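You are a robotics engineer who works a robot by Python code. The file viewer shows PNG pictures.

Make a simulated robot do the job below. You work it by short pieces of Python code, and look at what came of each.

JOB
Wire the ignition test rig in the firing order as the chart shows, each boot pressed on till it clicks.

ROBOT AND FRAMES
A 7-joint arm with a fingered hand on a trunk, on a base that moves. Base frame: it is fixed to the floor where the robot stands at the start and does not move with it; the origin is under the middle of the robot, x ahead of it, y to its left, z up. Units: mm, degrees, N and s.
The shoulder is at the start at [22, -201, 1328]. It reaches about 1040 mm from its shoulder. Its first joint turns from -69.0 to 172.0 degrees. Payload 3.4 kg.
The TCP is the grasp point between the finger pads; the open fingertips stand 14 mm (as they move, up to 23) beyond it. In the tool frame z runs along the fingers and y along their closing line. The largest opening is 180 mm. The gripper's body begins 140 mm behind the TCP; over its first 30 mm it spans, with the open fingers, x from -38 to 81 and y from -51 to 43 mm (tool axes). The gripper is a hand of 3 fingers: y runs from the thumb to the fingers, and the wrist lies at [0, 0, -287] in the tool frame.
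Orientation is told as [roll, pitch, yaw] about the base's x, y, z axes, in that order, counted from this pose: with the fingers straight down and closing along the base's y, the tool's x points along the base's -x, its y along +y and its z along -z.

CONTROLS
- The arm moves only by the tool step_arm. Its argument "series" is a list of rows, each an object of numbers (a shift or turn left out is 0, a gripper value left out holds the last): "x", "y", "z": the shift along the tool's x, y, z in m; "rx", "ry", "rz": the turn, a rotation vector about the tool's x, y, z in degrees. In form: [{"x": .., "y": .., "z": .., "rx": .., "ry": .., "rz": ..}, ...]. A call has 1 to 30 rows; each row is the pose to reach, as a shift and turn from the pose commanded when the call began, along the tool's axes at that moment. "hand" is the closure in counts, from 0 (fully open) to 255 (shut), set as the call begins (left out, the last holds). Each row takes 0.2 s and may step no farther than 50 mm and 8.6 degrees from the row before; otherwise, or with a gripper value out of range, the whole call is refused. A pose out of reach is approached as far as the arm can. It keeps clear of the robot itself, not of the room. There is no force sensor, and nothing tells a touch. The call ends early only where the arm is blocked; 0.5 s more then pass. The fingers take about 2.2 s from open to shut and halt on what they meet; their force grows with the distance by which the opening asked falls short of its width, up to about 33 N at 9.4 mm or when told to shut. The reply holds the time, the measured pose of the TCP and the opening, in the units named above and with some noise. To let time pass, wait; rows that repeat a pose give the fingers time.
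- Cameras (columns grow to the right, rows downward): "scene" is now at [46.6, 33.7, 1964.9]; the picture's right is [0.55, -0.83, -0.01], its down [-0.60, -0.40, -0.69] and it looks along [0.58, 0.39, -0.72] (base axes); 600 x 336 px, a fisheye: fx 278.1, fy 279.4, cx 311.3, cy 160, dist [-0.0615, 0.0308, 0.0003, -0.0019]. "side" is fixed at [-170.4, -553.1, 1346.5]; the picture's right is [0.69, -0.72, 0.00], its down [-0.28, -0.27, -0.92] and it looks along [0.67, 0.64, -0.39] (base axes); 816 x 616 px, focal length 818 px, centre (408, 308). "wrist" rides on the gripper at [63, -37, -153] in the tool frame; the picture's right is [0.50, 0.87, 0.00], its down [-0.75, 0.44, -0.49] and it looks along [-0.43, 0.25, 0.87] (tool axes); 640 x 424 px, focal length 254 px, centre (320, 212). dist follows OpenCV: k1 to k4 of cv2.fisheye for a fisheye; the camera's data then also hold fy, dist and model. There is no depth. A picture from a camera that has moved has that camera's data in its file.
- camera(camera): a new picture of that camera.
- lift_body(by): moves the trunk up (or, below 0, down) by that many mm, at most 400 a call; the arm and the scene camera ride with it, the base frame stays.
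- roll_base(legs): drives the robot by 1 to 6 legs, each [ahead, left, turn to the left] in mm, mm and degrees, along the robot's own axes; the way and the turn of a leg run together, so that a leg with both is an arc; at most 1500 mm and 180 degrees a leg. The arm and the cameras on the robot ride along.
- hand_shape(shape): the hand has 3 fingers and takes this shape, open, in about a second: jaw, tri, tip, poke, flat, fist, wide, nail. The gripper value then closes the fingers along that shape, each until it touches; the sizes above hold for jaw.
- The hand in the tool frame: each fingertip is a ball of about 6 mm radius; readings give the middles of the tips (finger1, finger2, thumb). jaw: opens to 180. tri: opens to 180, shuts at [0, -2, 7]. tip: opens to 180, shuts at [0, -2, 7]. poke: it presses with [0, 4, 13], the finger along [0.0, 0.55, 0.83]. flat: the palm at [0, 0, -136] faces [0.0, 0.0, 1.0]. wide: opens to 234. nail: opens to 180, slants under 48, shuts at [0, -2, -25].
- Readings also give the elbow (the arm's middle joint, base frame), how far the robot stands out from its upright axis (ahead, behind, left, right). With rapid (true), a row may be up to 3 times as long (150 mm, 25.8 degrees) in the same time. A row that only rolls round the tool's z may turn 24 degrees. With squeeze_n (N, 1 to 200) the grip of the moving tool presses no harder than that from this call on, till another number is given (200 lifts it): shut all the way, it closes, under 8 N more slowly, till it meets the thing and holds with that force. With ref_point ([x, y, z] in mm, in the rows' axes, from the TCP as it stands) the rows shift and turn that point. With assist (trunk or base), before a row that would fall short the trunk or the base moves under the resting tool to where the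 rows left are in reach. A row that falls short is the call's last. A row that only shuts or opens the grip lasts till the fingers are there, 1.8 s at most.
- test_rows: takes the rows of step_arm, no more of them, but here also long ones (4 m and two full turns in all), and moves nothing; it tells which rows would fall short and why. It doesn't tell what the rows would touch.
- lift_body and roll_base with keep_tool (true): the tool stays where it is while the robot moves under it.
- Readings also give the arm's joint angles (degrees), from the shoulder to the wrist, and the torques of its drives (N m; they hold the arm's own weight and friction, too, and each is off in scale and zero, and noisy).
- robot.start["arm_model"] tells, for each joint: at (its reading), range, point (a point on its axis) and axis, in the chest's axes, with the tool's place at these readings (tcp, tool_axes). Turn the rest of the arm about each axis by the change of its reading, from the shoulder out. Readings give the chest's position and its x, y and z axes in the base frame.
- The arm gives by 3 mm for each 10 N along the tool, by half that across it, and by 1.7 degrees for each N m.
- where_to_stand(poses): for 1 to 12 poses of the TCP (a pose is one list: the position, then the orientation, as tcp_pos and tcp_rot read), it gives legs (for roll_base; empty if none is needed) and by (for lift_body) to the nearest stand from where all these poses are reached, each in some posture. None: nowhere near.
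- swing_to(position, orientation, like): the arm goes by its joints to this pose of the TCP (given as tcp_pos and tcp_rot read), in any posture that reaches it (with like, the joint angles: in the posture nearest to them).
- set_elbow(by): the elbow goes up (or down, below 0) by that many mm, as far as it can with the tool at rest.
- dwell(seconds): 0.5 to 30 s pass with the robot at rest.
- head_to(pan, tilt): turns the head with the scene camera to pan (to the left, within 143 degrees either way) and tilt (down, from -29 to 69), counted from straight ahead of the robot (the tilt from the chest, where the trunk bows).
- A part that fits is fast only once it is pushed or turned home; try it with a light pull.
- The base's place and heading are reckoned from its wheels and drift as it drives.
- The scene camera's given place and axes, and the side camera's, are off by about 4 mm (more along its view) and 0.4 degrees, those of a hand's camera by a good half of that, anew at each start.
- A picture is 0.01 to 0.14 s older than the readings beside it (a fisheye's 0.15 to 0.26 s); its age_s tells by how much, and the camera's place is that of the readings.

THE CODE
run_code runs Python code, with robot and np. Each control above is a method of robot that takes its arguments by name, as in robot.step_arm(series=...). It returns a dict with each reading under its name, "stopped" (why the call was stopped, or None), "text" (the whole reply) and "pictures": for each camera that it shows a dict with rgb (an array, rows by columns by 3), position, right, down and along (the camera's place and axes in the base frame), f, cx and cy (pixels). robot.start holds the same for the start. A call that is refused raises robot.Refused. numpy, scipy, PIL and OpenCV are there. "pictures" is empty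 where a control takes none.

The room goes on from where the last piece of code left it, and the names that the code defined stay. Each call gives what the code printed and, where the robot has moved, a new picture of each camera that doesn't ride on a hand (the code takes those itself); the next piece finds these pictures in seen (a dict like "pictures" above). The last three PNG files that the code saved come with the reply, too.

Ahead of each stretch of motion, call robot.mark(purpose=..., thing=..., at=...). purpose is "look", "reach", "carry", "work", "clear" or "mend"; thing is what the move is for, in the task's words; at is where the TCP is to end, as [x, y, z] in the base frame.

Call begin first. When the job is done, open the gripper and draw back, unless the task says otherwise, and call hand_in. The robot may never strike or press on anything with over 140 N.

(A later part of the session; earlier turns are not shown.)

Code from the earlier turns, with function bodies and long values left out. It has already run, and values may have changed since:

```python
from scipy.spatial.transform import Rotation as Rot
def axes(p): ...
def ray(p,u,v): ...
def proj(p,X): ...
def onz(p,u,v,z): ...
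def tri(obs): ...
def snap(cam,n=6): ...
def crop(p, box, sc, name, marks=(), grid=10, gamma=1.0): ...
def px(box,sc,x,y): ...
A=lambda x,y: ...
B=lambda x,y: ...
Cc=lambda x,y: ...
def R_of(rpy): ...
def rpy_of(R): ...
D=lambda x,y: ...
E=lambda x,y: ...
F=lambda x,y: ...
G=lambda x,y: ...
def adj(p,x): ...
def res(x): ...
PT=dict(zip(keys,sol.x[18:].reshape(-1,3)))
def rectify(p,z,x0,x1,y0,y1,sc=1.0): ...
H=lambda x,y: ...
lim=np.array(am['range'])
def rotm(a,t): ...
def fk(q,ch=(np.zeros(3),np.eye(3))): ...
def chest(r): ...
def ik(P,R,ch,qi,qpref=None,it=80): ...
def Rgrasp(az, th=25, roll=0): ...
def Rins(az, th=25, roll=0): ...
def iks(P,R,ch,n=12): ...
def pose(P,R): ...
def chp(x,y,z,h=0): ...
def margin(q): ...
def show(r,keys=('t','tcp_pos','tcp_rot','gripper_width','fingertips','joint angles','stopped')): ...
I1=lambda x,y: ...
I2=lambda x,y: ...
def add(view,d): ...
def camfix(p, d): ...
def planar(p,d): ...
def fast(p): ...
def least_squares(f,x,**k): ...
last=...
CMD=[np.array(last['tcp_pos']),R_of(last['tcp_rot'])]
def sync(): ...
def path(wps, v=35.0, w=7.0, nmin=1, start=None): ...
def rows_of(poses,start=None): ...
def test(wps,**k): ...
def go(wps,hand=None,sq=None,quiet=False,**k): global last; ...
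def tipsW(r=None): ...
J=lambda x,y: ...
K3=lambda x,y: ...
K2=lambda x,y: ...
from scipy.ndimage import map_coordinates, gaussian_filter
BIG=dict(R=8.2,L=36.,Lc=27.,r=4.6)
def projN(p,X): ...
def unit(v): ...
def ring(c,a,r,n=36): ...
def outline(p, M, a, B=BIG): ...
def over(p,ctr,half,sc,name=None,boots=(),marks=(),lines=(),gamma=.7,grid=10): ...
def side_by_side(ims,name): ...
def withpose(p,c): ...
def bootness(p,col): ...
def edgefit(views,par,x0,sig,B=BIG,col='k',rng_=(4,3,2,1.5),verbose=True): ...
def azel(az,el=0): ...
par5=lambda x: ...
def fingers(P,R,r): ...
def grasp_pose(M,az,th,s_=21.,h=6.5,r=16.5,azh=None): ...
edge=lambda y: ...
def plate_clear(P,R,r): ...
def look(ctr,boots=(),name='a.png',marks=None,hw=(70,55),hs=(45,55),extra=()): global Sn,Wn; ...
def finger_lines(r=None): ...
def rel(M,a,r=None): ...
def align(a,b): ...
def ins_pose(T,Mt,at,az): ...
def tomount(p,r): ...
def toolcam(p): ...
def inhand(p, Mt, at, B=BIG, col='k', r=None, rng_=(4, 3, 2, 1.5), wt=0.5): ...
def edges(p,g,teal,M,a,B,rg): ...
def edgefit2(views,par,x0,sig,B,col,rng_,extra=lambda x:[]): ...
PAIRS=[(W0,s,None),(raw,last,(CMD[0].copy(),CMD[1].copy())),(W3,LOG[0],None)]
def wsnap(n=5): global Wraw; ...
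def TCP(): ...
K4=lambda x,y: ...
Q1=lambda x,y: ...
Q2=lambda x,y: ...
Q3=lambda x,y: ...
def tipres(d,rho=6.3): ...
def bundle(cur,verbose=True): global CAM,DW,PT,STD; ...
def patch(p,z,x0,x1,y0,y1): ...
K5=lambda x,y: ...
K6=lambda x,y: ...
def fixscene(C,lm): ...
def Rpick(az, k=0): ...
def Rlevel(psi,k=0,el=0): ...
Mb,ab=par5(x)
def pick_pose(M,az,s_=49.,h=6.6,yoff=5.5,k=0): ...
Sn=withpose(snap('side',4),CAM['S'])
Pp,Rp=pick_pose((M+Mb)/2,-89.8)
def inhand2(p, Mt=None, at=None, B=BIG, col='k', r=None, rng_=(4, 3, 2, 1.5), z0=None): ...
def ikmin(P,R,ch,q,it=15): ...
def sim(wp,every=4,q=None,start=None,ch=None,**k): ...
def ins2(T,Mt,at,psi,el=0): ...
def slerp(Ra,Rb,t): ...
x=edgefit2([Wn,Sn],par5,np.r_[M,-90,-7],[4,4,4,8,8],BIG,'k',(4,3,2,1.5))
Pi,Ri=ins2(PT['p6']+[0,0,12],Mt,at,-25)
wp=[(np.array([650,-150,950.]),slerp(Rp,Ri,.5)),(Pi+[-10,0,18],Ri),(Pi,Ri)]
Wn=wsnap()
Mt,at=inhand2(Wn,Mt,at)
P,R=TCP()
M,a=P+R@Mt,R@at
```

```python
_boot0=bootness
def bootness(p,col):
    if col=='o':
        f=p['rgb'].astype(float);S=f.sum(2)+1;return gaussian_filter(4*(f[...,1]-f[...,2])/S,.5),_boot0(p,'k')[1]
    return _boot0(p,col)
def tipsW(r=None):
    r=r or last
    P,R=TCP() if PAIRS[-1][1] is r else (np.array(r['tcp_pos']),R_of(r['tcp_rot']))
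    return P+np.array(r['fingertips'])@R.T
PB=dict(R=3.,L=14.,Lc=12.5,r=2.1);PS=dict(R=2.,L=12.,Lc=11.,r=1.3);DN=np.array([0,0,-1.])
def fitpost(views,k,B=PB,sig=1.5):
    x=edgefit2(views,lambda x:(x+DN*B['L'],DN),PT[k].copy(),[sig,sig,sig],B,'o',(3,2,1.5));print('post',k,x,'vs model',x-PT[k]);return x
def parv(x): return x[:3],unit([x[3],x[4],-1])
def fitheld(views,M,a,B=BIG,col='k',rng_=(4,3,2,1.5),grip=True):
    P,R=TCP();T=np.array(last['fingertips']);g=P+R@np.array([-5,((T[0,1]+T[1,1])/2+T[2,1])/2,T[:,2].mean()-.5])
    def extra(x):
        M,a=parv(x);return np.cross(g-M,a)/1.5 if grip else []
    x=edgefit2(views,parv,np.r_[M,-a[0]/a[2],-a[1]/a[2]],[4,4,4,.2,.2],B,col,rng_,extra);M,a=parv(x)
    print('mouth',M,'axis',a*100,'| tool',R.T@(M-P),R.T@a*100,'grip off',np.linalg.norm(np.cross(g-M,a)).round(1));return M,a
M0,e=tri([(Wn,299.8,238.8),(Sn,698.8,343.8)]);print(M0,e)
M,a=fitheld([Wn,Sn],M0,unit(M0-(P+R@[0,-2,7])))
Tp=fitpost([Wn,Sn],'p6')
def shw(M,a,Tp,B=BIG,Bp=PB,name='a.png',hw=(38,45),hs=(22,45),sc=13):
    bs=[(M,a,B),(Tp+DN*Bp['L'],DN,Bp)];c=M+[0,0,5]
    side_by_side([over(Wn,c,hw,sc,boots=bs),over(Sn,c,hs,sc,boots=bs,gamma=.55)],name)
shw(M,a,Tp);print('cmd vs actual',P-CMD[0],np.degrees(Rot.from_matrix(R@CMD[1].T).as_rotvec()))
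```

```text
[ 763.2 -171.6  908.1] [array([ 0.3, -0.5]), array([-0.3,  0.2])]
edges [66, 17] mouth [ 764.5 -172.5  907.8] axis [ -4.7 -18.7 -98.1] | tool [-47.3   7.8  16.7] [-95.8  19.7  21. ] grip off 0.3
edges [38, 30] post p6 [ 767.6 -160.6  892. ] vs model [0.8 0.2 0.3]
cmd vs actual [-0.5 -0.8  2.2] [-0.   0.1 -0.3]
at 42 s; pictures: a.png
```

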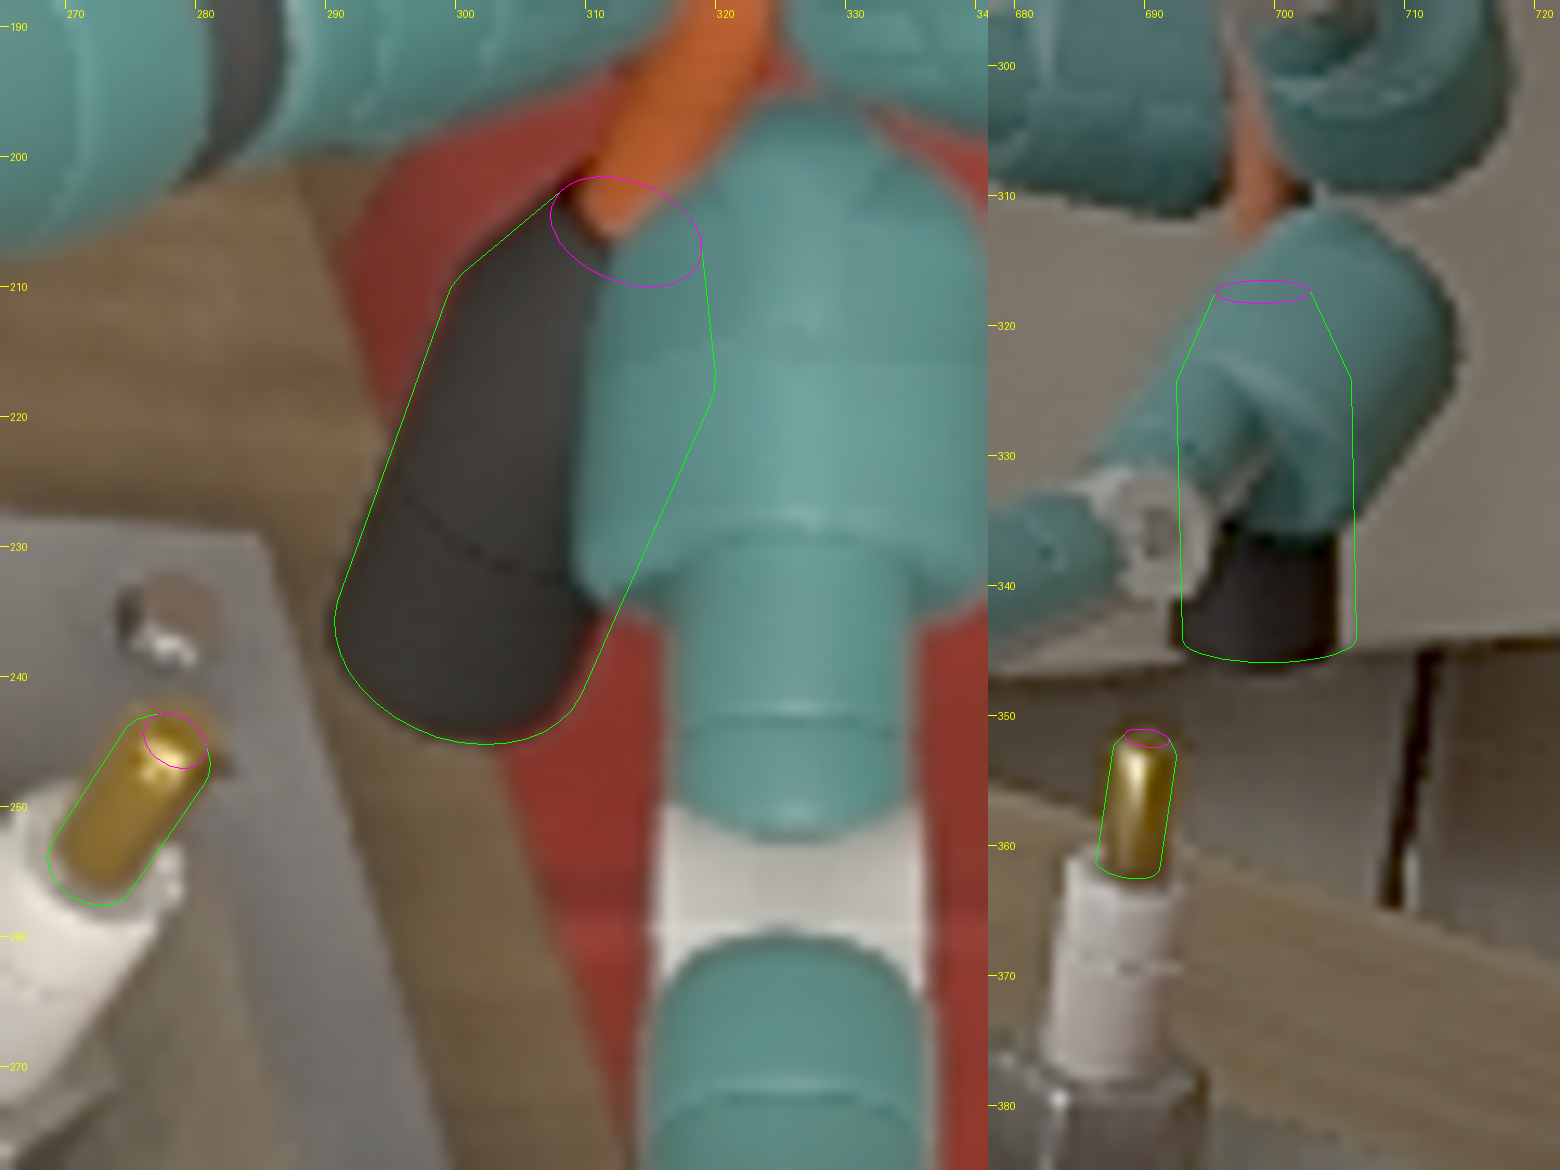

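```python
def corr(M,a,T,gain=1.):
    # commanded pose that brings mouth M, axis a to T, straight down
    Q=align(a,DN)
    if gain!=1: Q=slerp(np.eye(3),Q,gain)
    return np.array(T)+Q@(CMD[0]-M),Q@CMD[1]
def remeasure(k,B=BIG,col='k',Bp=PB,side=True,grip=True,rng_=(4,3,2,1.5),post=True,**kw):
    global Wn,Sn,M,a,Mt,at,Tp,P,R
    Wn=wsnap();Sn=withpose(snap('side',6),CAM['S']);P,R=TCP();vs=[Wn,Sn] if side else [Wn]
    M,a=fitheld(vs,P+R@Mt,R@at,B,col,rng_,grip);Mt,at=R.T@(M-P),R.T@a
    if post: Tp=fitpost(vs,k,Bp)
    print('mouth - post',M-Tp,'| actual - cmd',P-CMD[0],'torq',last['joint torques']);shw(M,a,Tp,B,Bp,**kw)
M,a=fitheld([Wn,Sn],M,a,grip=False);Mt,at=R.T@(M-P),R.T@a
go([corr(M,a,Tp+[0,0,5])],w=4,v=8)
remeasure('p6',grip=False)
```

```text
edges [70, 17] mouth [ 764.7 -172.6  907.7] axis [ -4.7 -18.7 -98.1] | tool [-47.4   7.8  16.9] [-95.8  19.7  21. ] grip off 0.4
t 43.3 n 4 tcp [761.3, -157.0, 946.1] err [-0.2  1.7  0.7] [-0.3 -0.2 -0.4] w 2.7 tips [[6.2, 5.2, 6.4], [-8.0, 8.3, 8.2], [-0.7, -9.1, 8.9]] q [ 79.  -7. 117.  85.  14. -58. -16.]
edges [69, 21] mouth [ 766.  -159.2  897. ] axis [  -0.3    0.2 -100. ] | tool [-46.7   7.5  16.2] [-96.   19.6  20.1] grip off 0.3
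edges [24, 28] post p6 [ 767.5 -160.6  891.7] vs model [0.7 0.2 0. ]
mouth - post [-1.5  1.4  5.2] | actual - cmd [-2.1  0.1  1.1] torq [23.43, -0.04, -8.54, -1.72, 0.53, -0.53, 0.0]
at 44 s; pictures: scene, side, a.png
```

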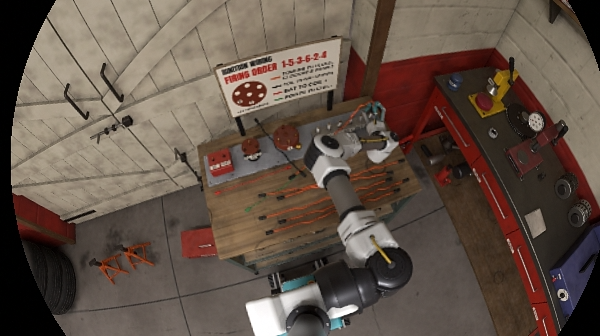

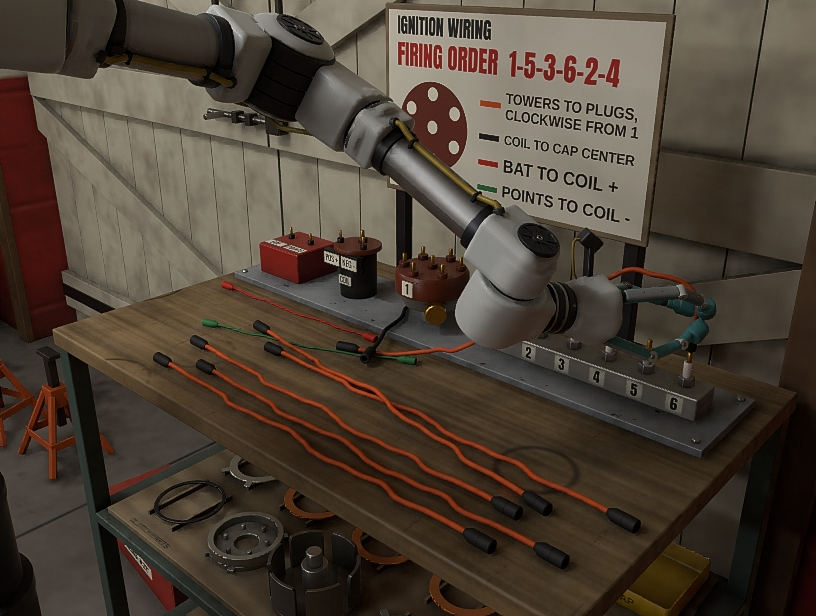

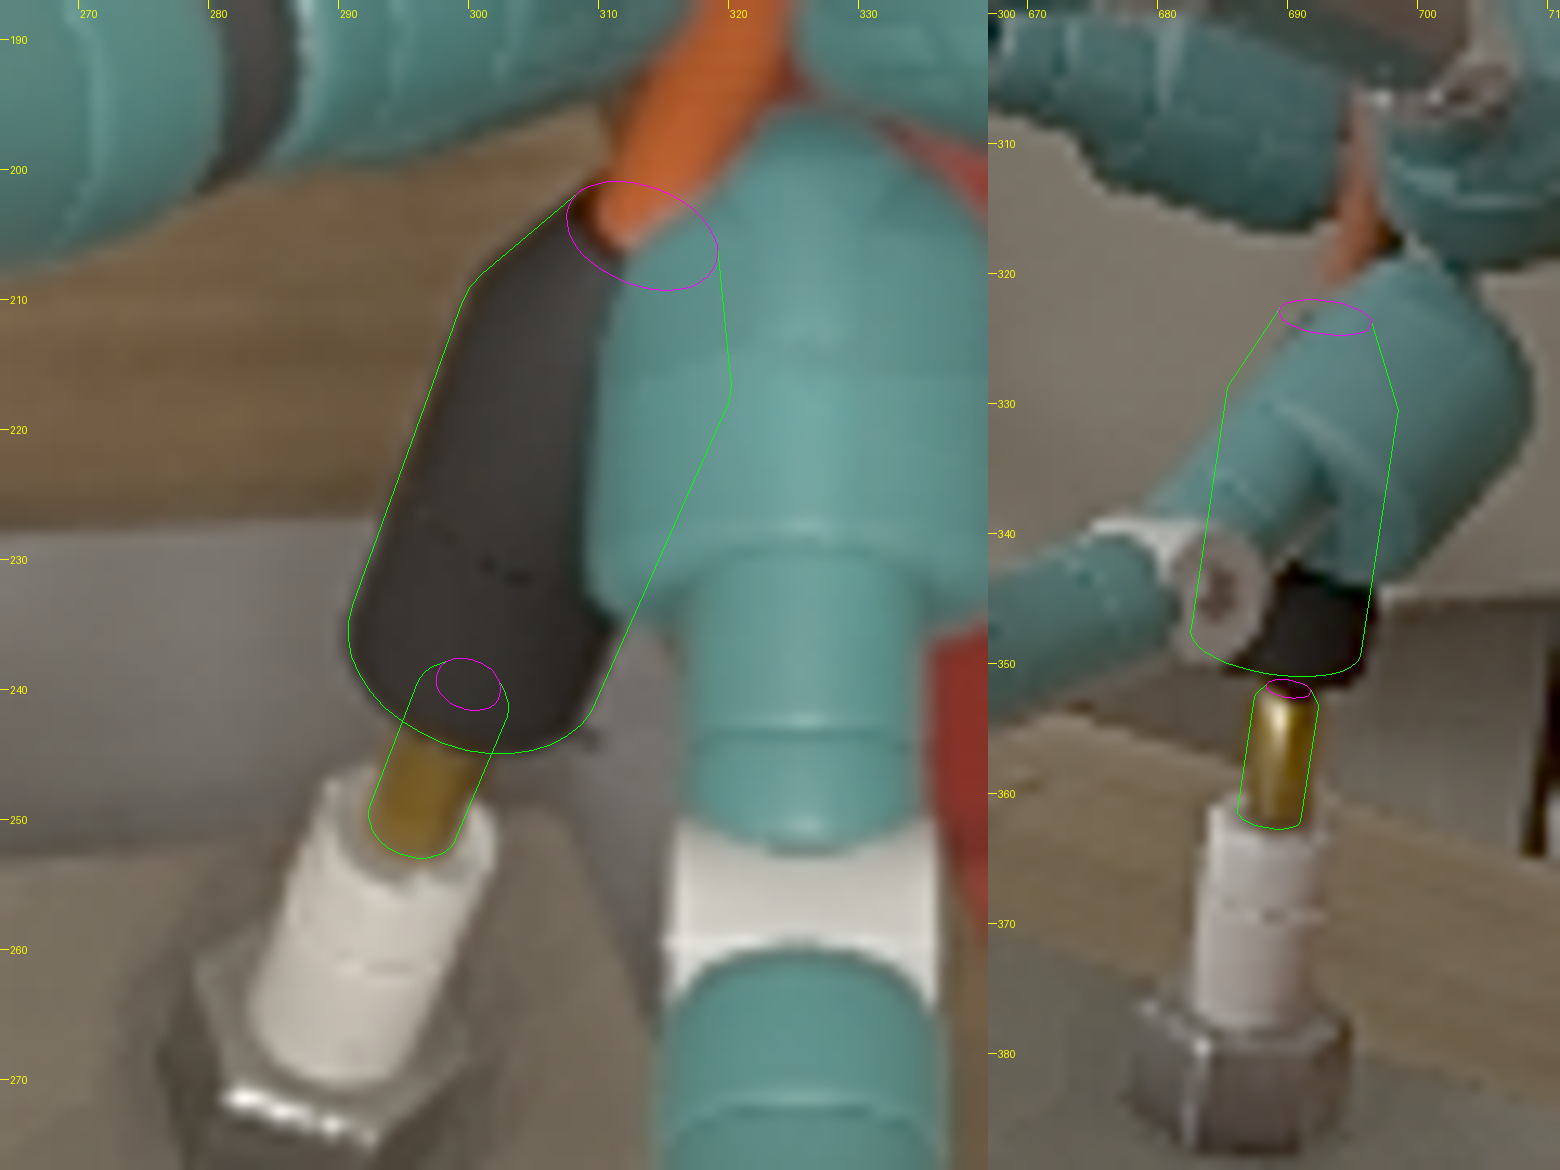

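```python
robot.mark(purpose='work',thing='orange lead boot on plug 6',at=(CMD[0]+[0,0,-20]).tolist())
go([(CMD[0]+[.8,-.6,-2],CMD[1]),(CMD[0]+[.8,-.6,-11],CMD[1])],v=4)
remeasure('p6',grip=False,post=False)
```

```text
t 45.1 n 4 tcp [762.9, -158.4, 936.6] err [0.6 0.9 2.2] [-0.4 -0.4 -0.5] w 2.0 tips [[6.2, 5.2, 6.4], [-7.1, 7.5, 8.3], [-0.7, -9.1, 8.9]] q [ 79.  -6. 118.  83.  15. -58. -17.]
edges [71, 21] mouth [ 767.4 -160.1  889.1] axis [  -1.5    1.  -100. ] | tool [-45.    7.   14.9] [-96.4  19.4  18.3] grip off 0.3
mouth - post [-0.1  0.5 -2.6] | actual - cmd [-0.7 -0.8  2.3] torq [20.03, -0.44, -7.53, -0.68, -0.19, 0.21, -0.03]
at 45 s; pictures: scene, side, a.png
```

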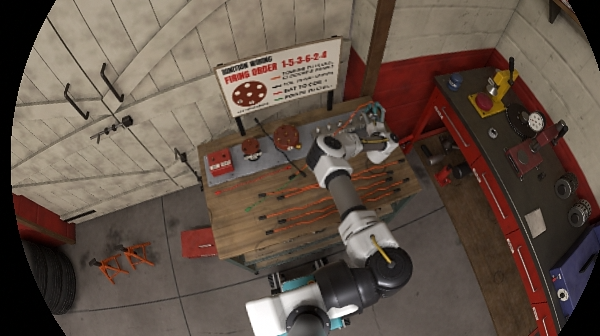

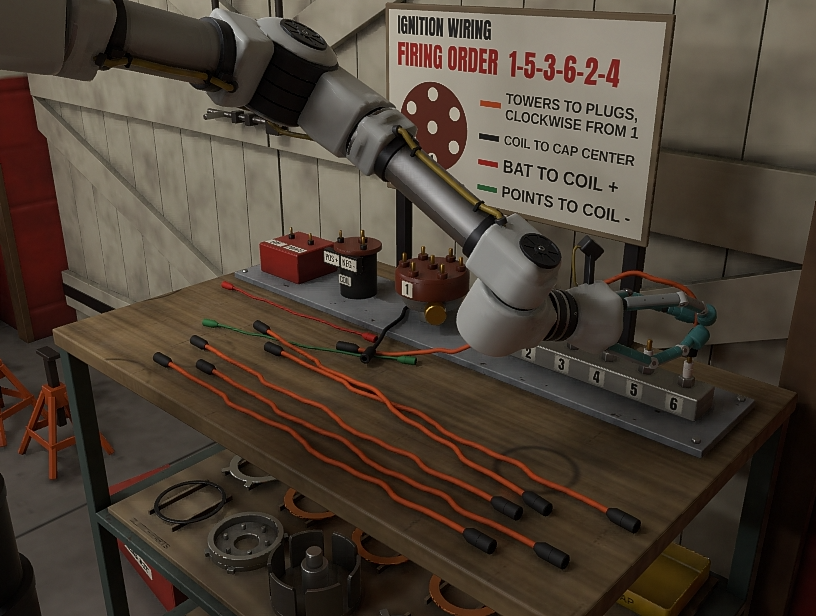

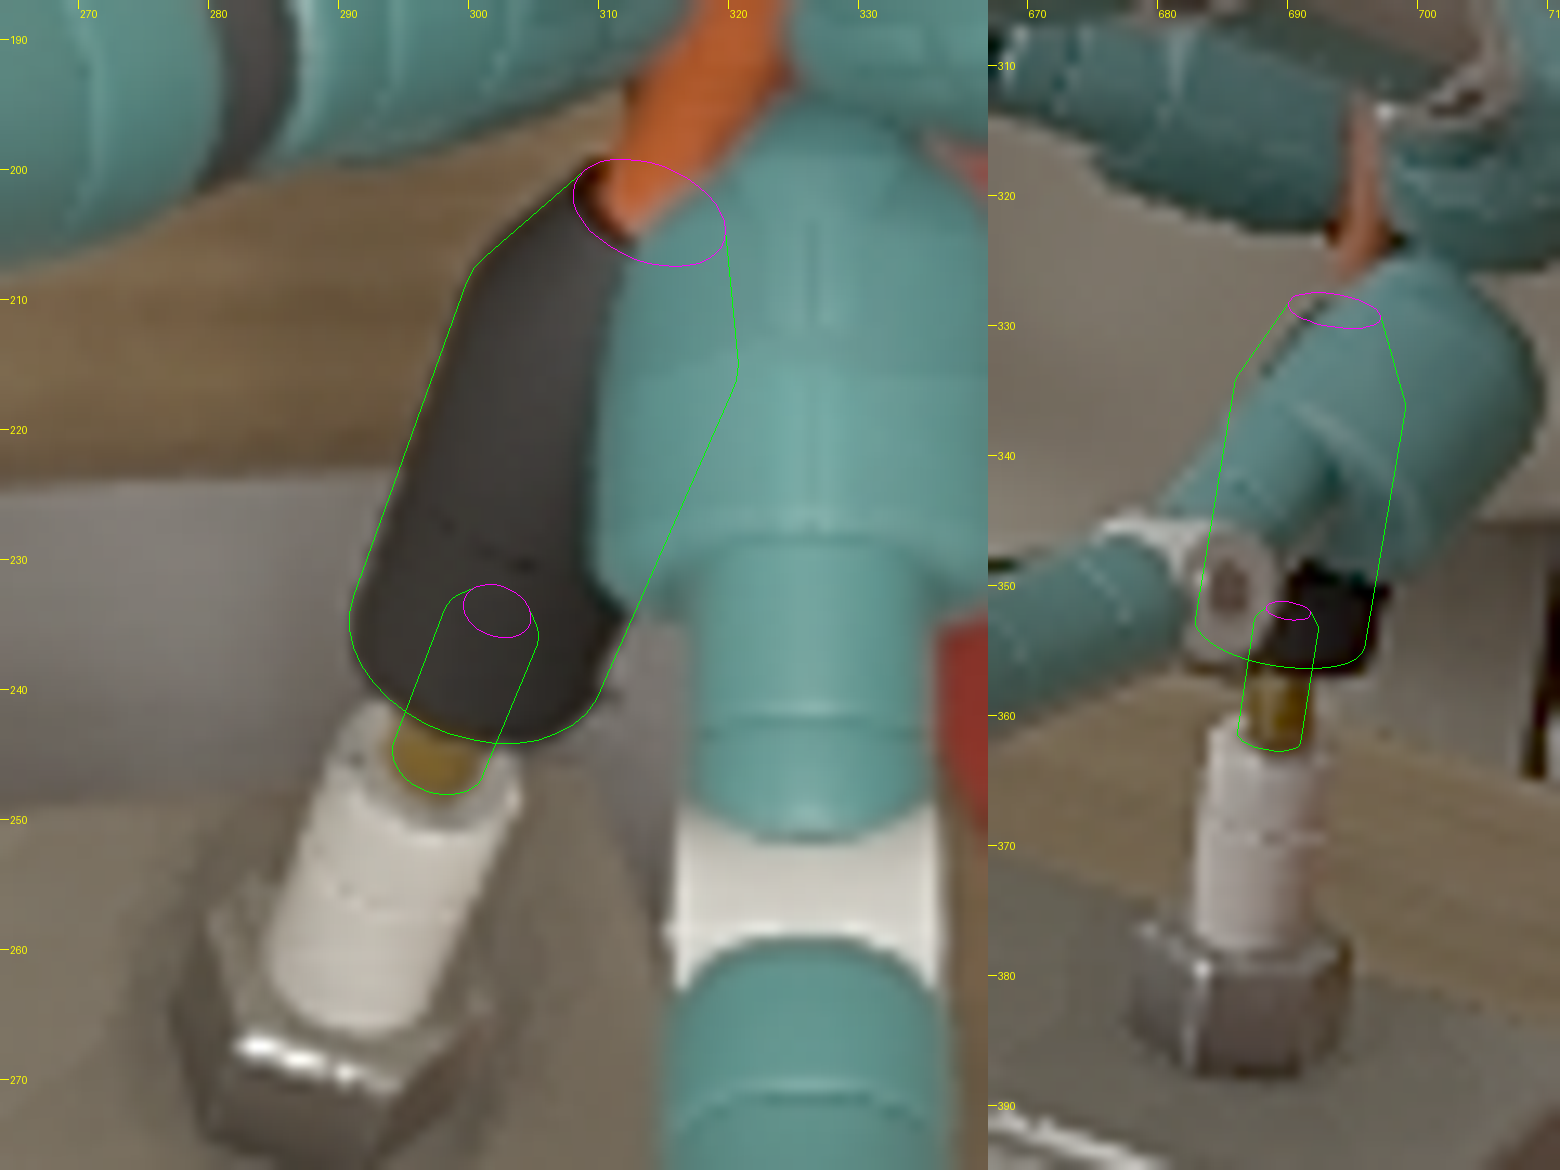

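```python
go([(CMD[0]+[0,0,-8],CMD[1])],v=4)
remeasure('p6',grip=False,post=False)
```

```text
t 46.2 n 4 tcp [762.1, -158.4, 933.1] err [-0.2  0.9  6.7] [-0.3 -0.6 -0.4] w 1.1 tips [[6.2, 5.2, 6.4], [-5.6, 8.1, 8.0], [-0.7, -9.1, 8.9]] q [ 78.  -5. 118.  82.  16. -58. -17.]
edges [74, 19] mouth [ 769.  -161.1  885.8] axis [   1.4   -0.4 -100. ] | tool [-44.7   6.7  15.1] [-95.7  19.6  21.2] grip off 0.9
mouth - post [ 1.5 -0.5 -6. ] | actual - cmd [ 0.3 -1.8  6.6] torq [17.13, -0.55, -6.49, -0.31, -1.01, 0.6, -0.2]
at 46 s; pictures: scene, side, a.png
```

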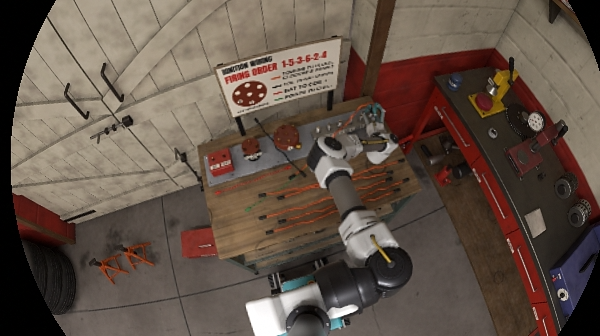

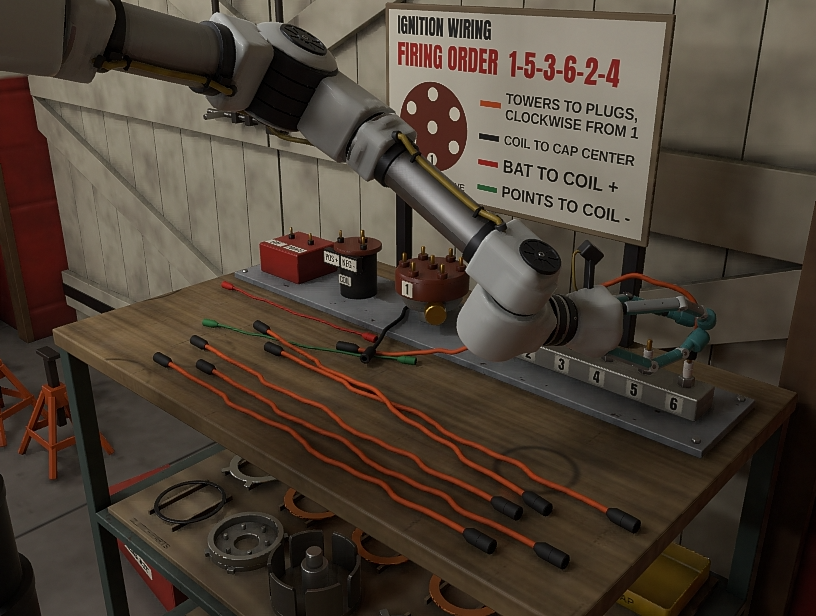

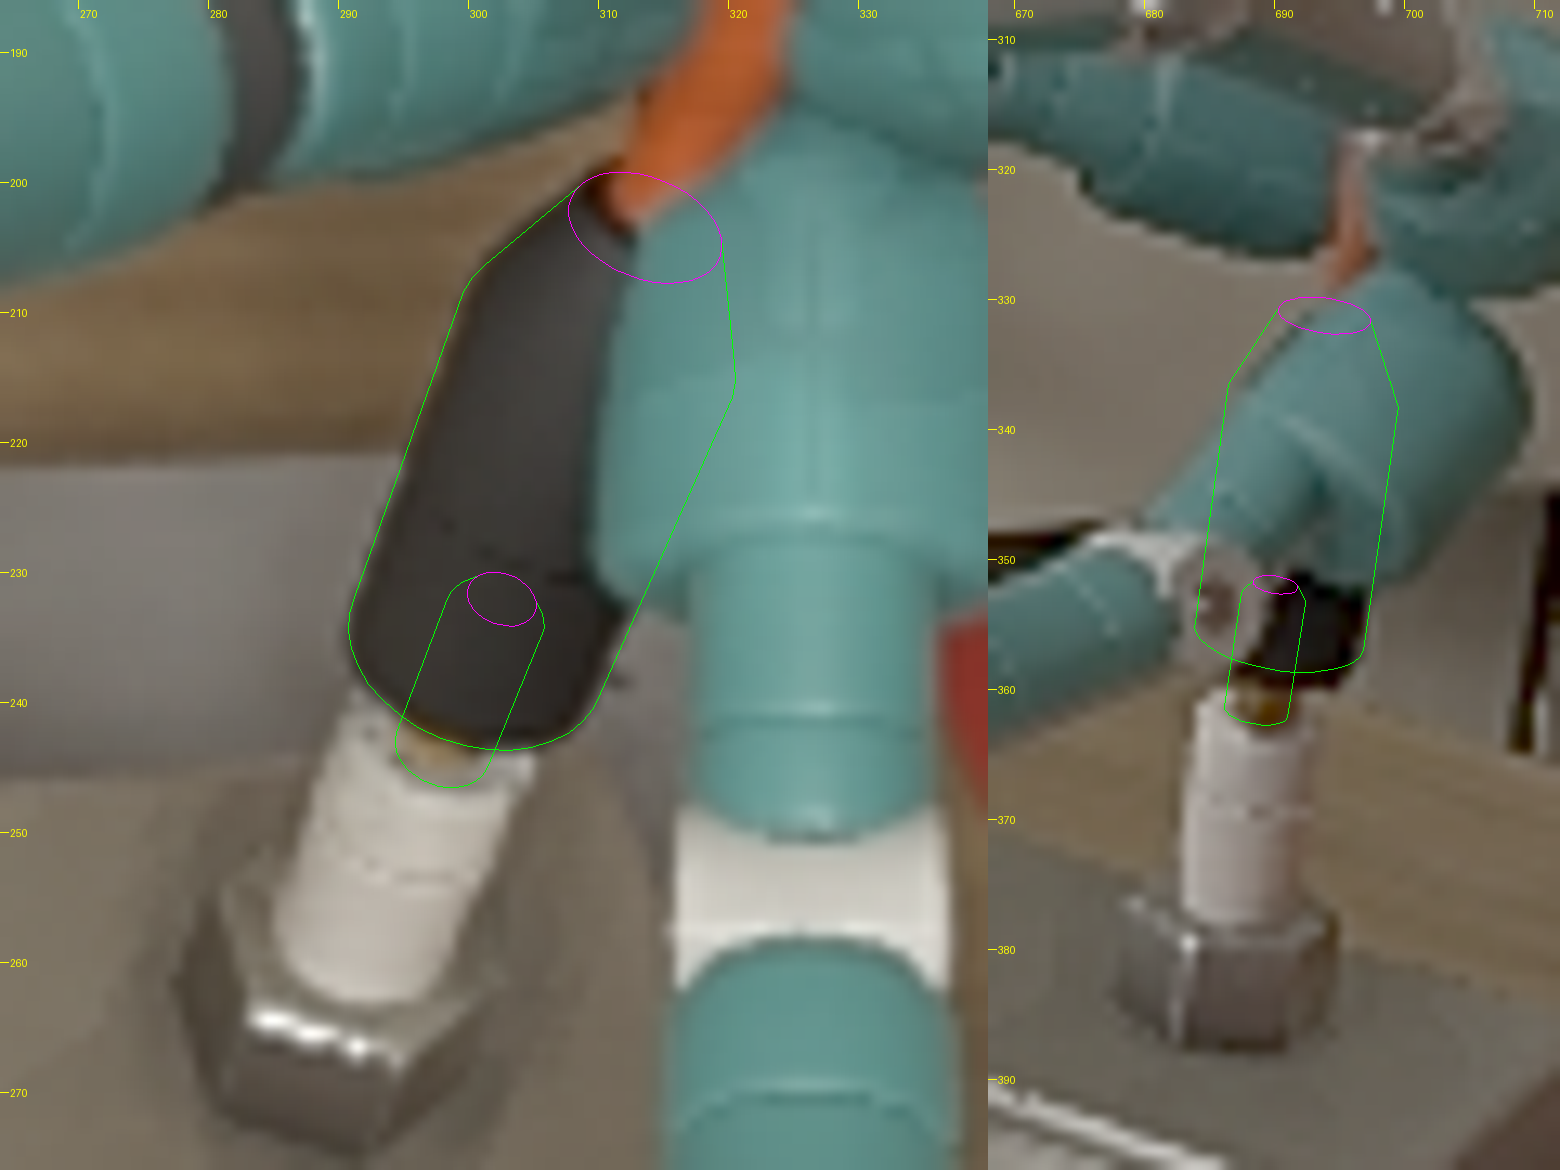

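```python
go([(CMD[0]+[-.7,.5,-8],CMD[1])],v=4)
remeasure('p6',grip=False,post=False)
```

```text
t 47.6 n 4 tcp [761.0, -158.8, 924.1] err [-0.6 -0.   5.7] [-0.3 -0.8 -0.3] w 1.1 tips [[6.2, 5.2, 6.4], [-0.7, 6.0, 6.0], [-0.7, -9.1, 8.9]] q [ 77.  -5. 118.  81.  17. -58. -18.]
edges [77, 17] mouth [ 768.3 -160.8  880.2] axis [  4.   -1.9 -99.9] | tool [-42.9   6.9  16. ] [-95.1  19.9  23.7] grip off 0.7
mouth - post [  0.8  -0.2 -11.5] | actual - cmd [-0.8 -0.9  7.5] torq [15.87, -1.44, -4.86, 0.54, -1.59, 1.23, -0.03]
at 48 s; pictures: scene, side, a.png
```

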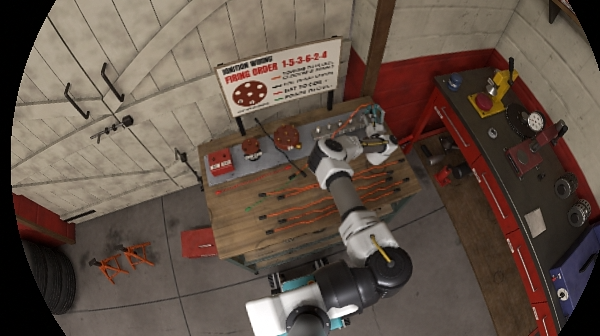

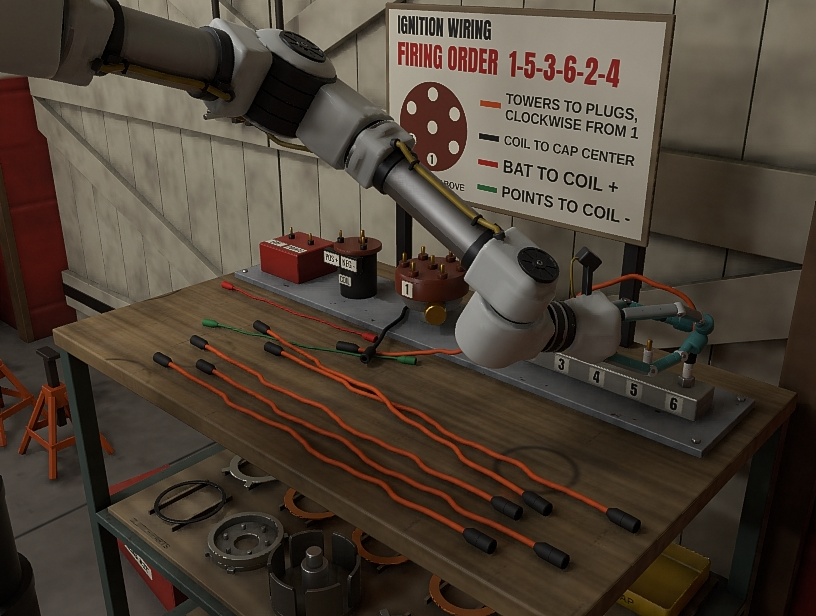

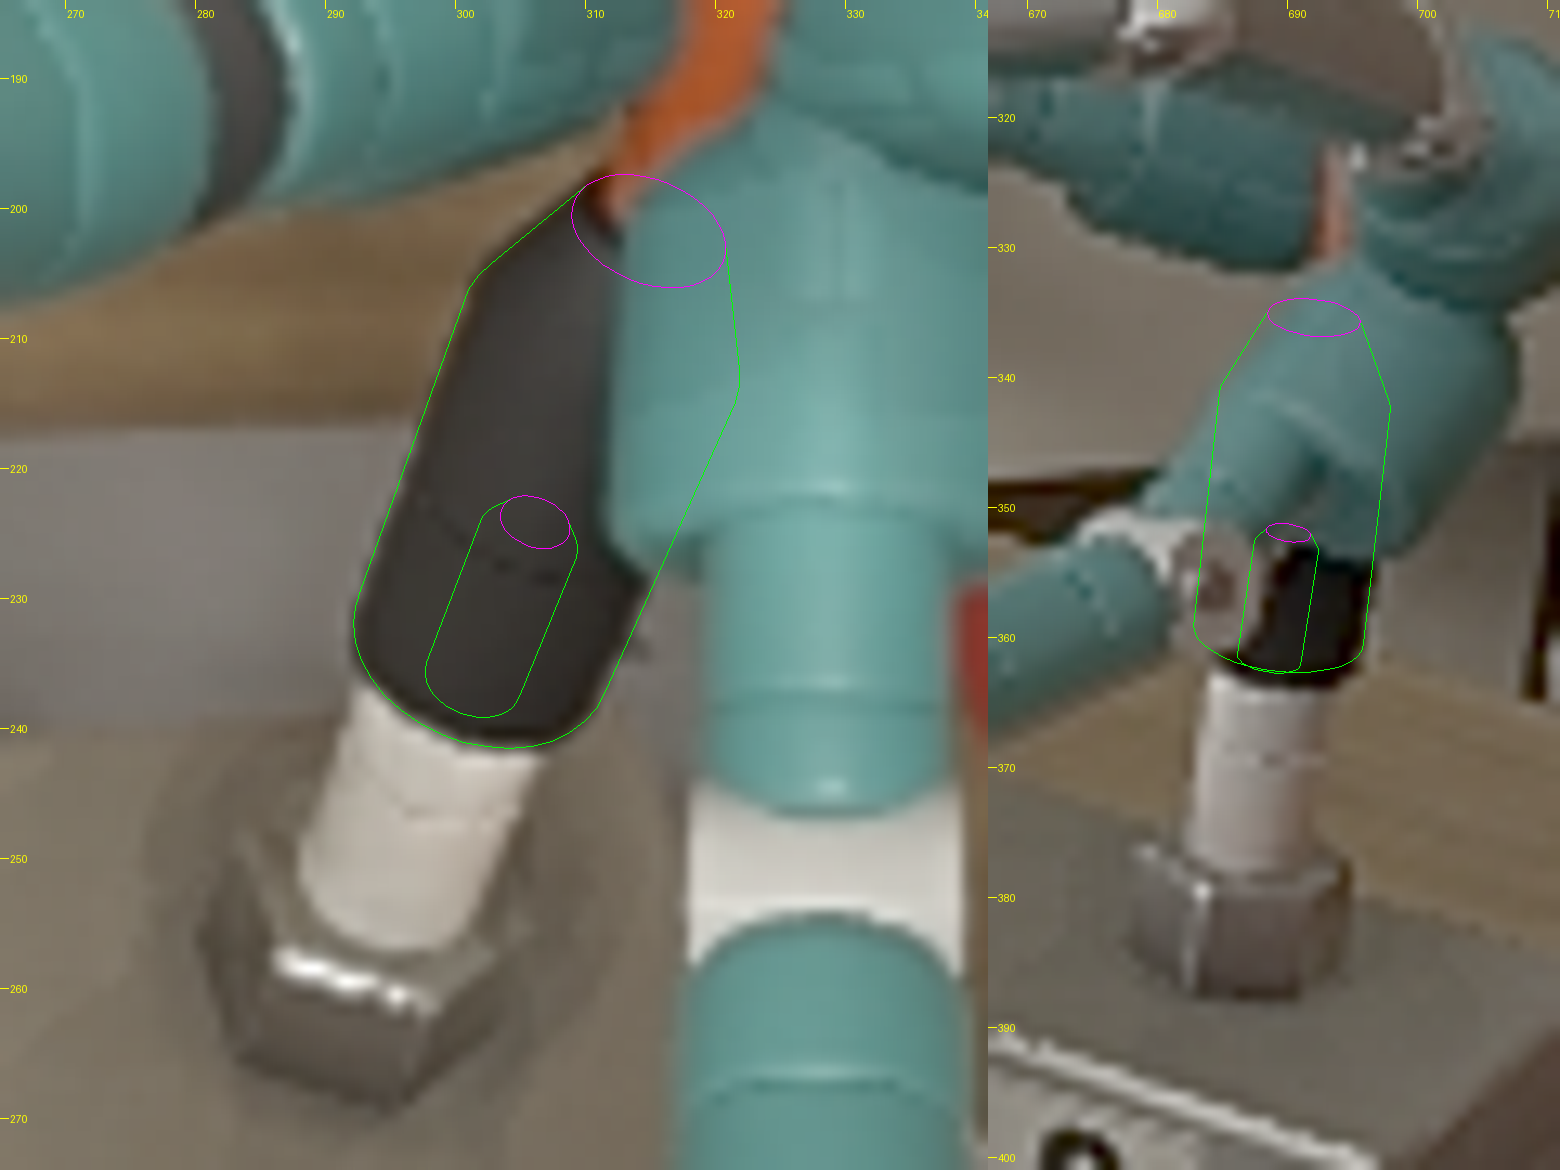

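```python
go([(CMD[0]+[0,0,-4],CMD[1])],v=3)
remeasure('p6',grip=False,post=False)
```

```text
t 48.3 n 2 tcp [762.6, -157.8, 924.3] err [1.  1.  9.9] [-0.4 -0.9 -0.4] w 1.1 tips [[6.2, 5.2, 6.4], [-0.7, 6.0, 6.0], [-0.7, -9.1, 8.9]] q [ 76.  -5. 118.  81.  17. -58. -18.]
edges [74, 22] mouth [ 768.7 -159.8  879.1] axis [   0.1    0.4 -100. ] | tool [-42.    6.9  15.6] [-96.2  19.6  19.2] grip off 1.9
mouth - post [  1.2   0.8 -12.7] | actual - cmd [-0.1  0.2  9.4] torq [13.39, -1.0, -3.04, -0.44, -2.25, 1.89, -0.18]
at 48 s; pictures: scene, side, a.png
```

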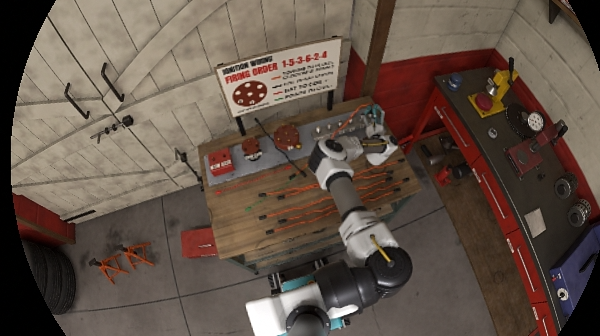

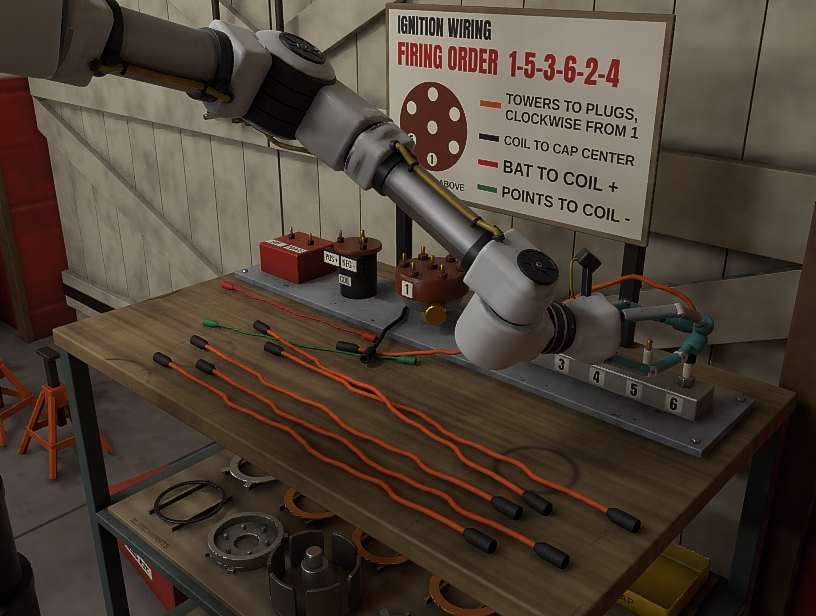

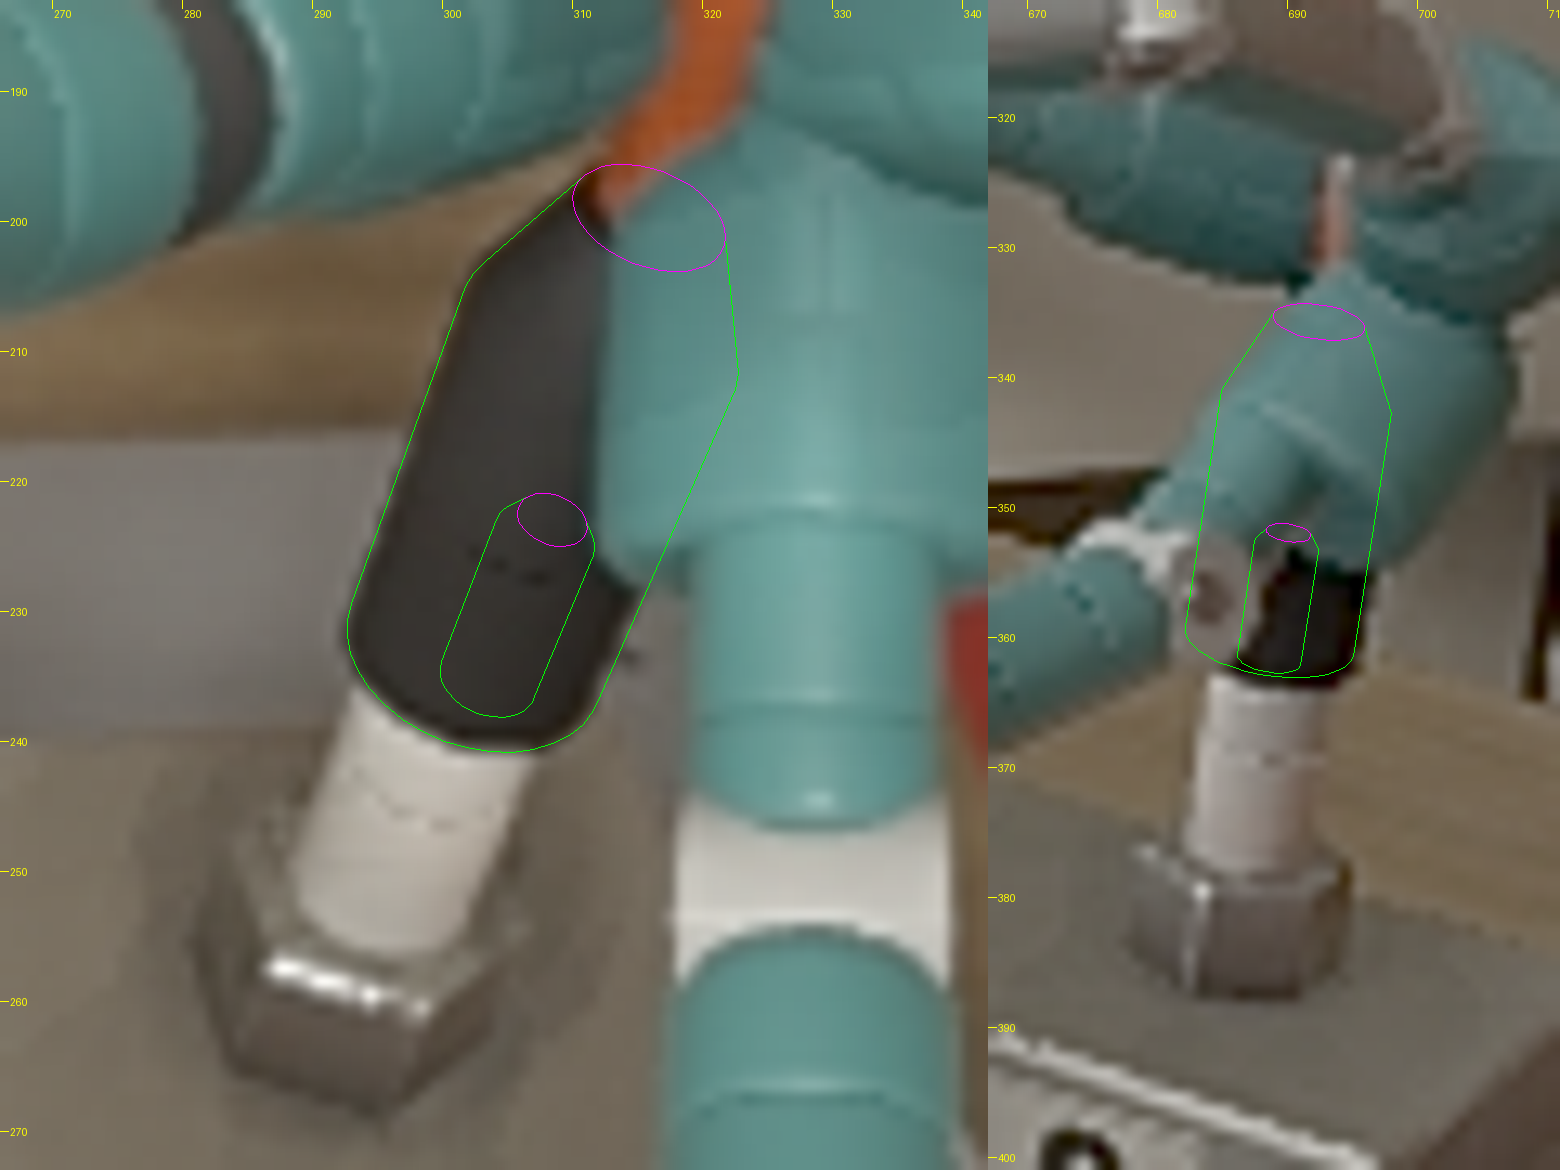

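```python
Sseat=Sn
go([(CMD[0]+[0,0,17],CMD[1])],v=6)
M=M.copy();P_,R_=P,R
Wn=wsnap();P,R=TCP();Mt,at=R.T@(M-P),R.T@a
remeasure('p6',grip=False,post=False)
```

```text
t 49.5 n 4 tcp [760.8, -158.8, 930.4] err [-0.8 -0.  -1. ] [ 0.   0.2 -0.4] w 0.8 tips [[6.2, 5.2, 6.4], [-0.7, 6.0, 6.0], [-0.7, -9.1, 8.9]] q [ 78.  -6. 118.  83.  15. -58. -16.]
edges [75, 25] mouth [ 768.8 -161.1  879.6] axis [  5.6  -3.  -99.8] | tool [-46.4   7.3  18.2] [-94.1  20.   27.3] grip off 0.5
mouth - post [  1.3  -0.6 -12.1] | actual - cmd [-0.8 -1.3 -2. ] torq [26.22, -0.44, -11.02, -1.06, 1.51, -0.99, -0.05]
at 49 s; pictures: scene, side, a.png
```

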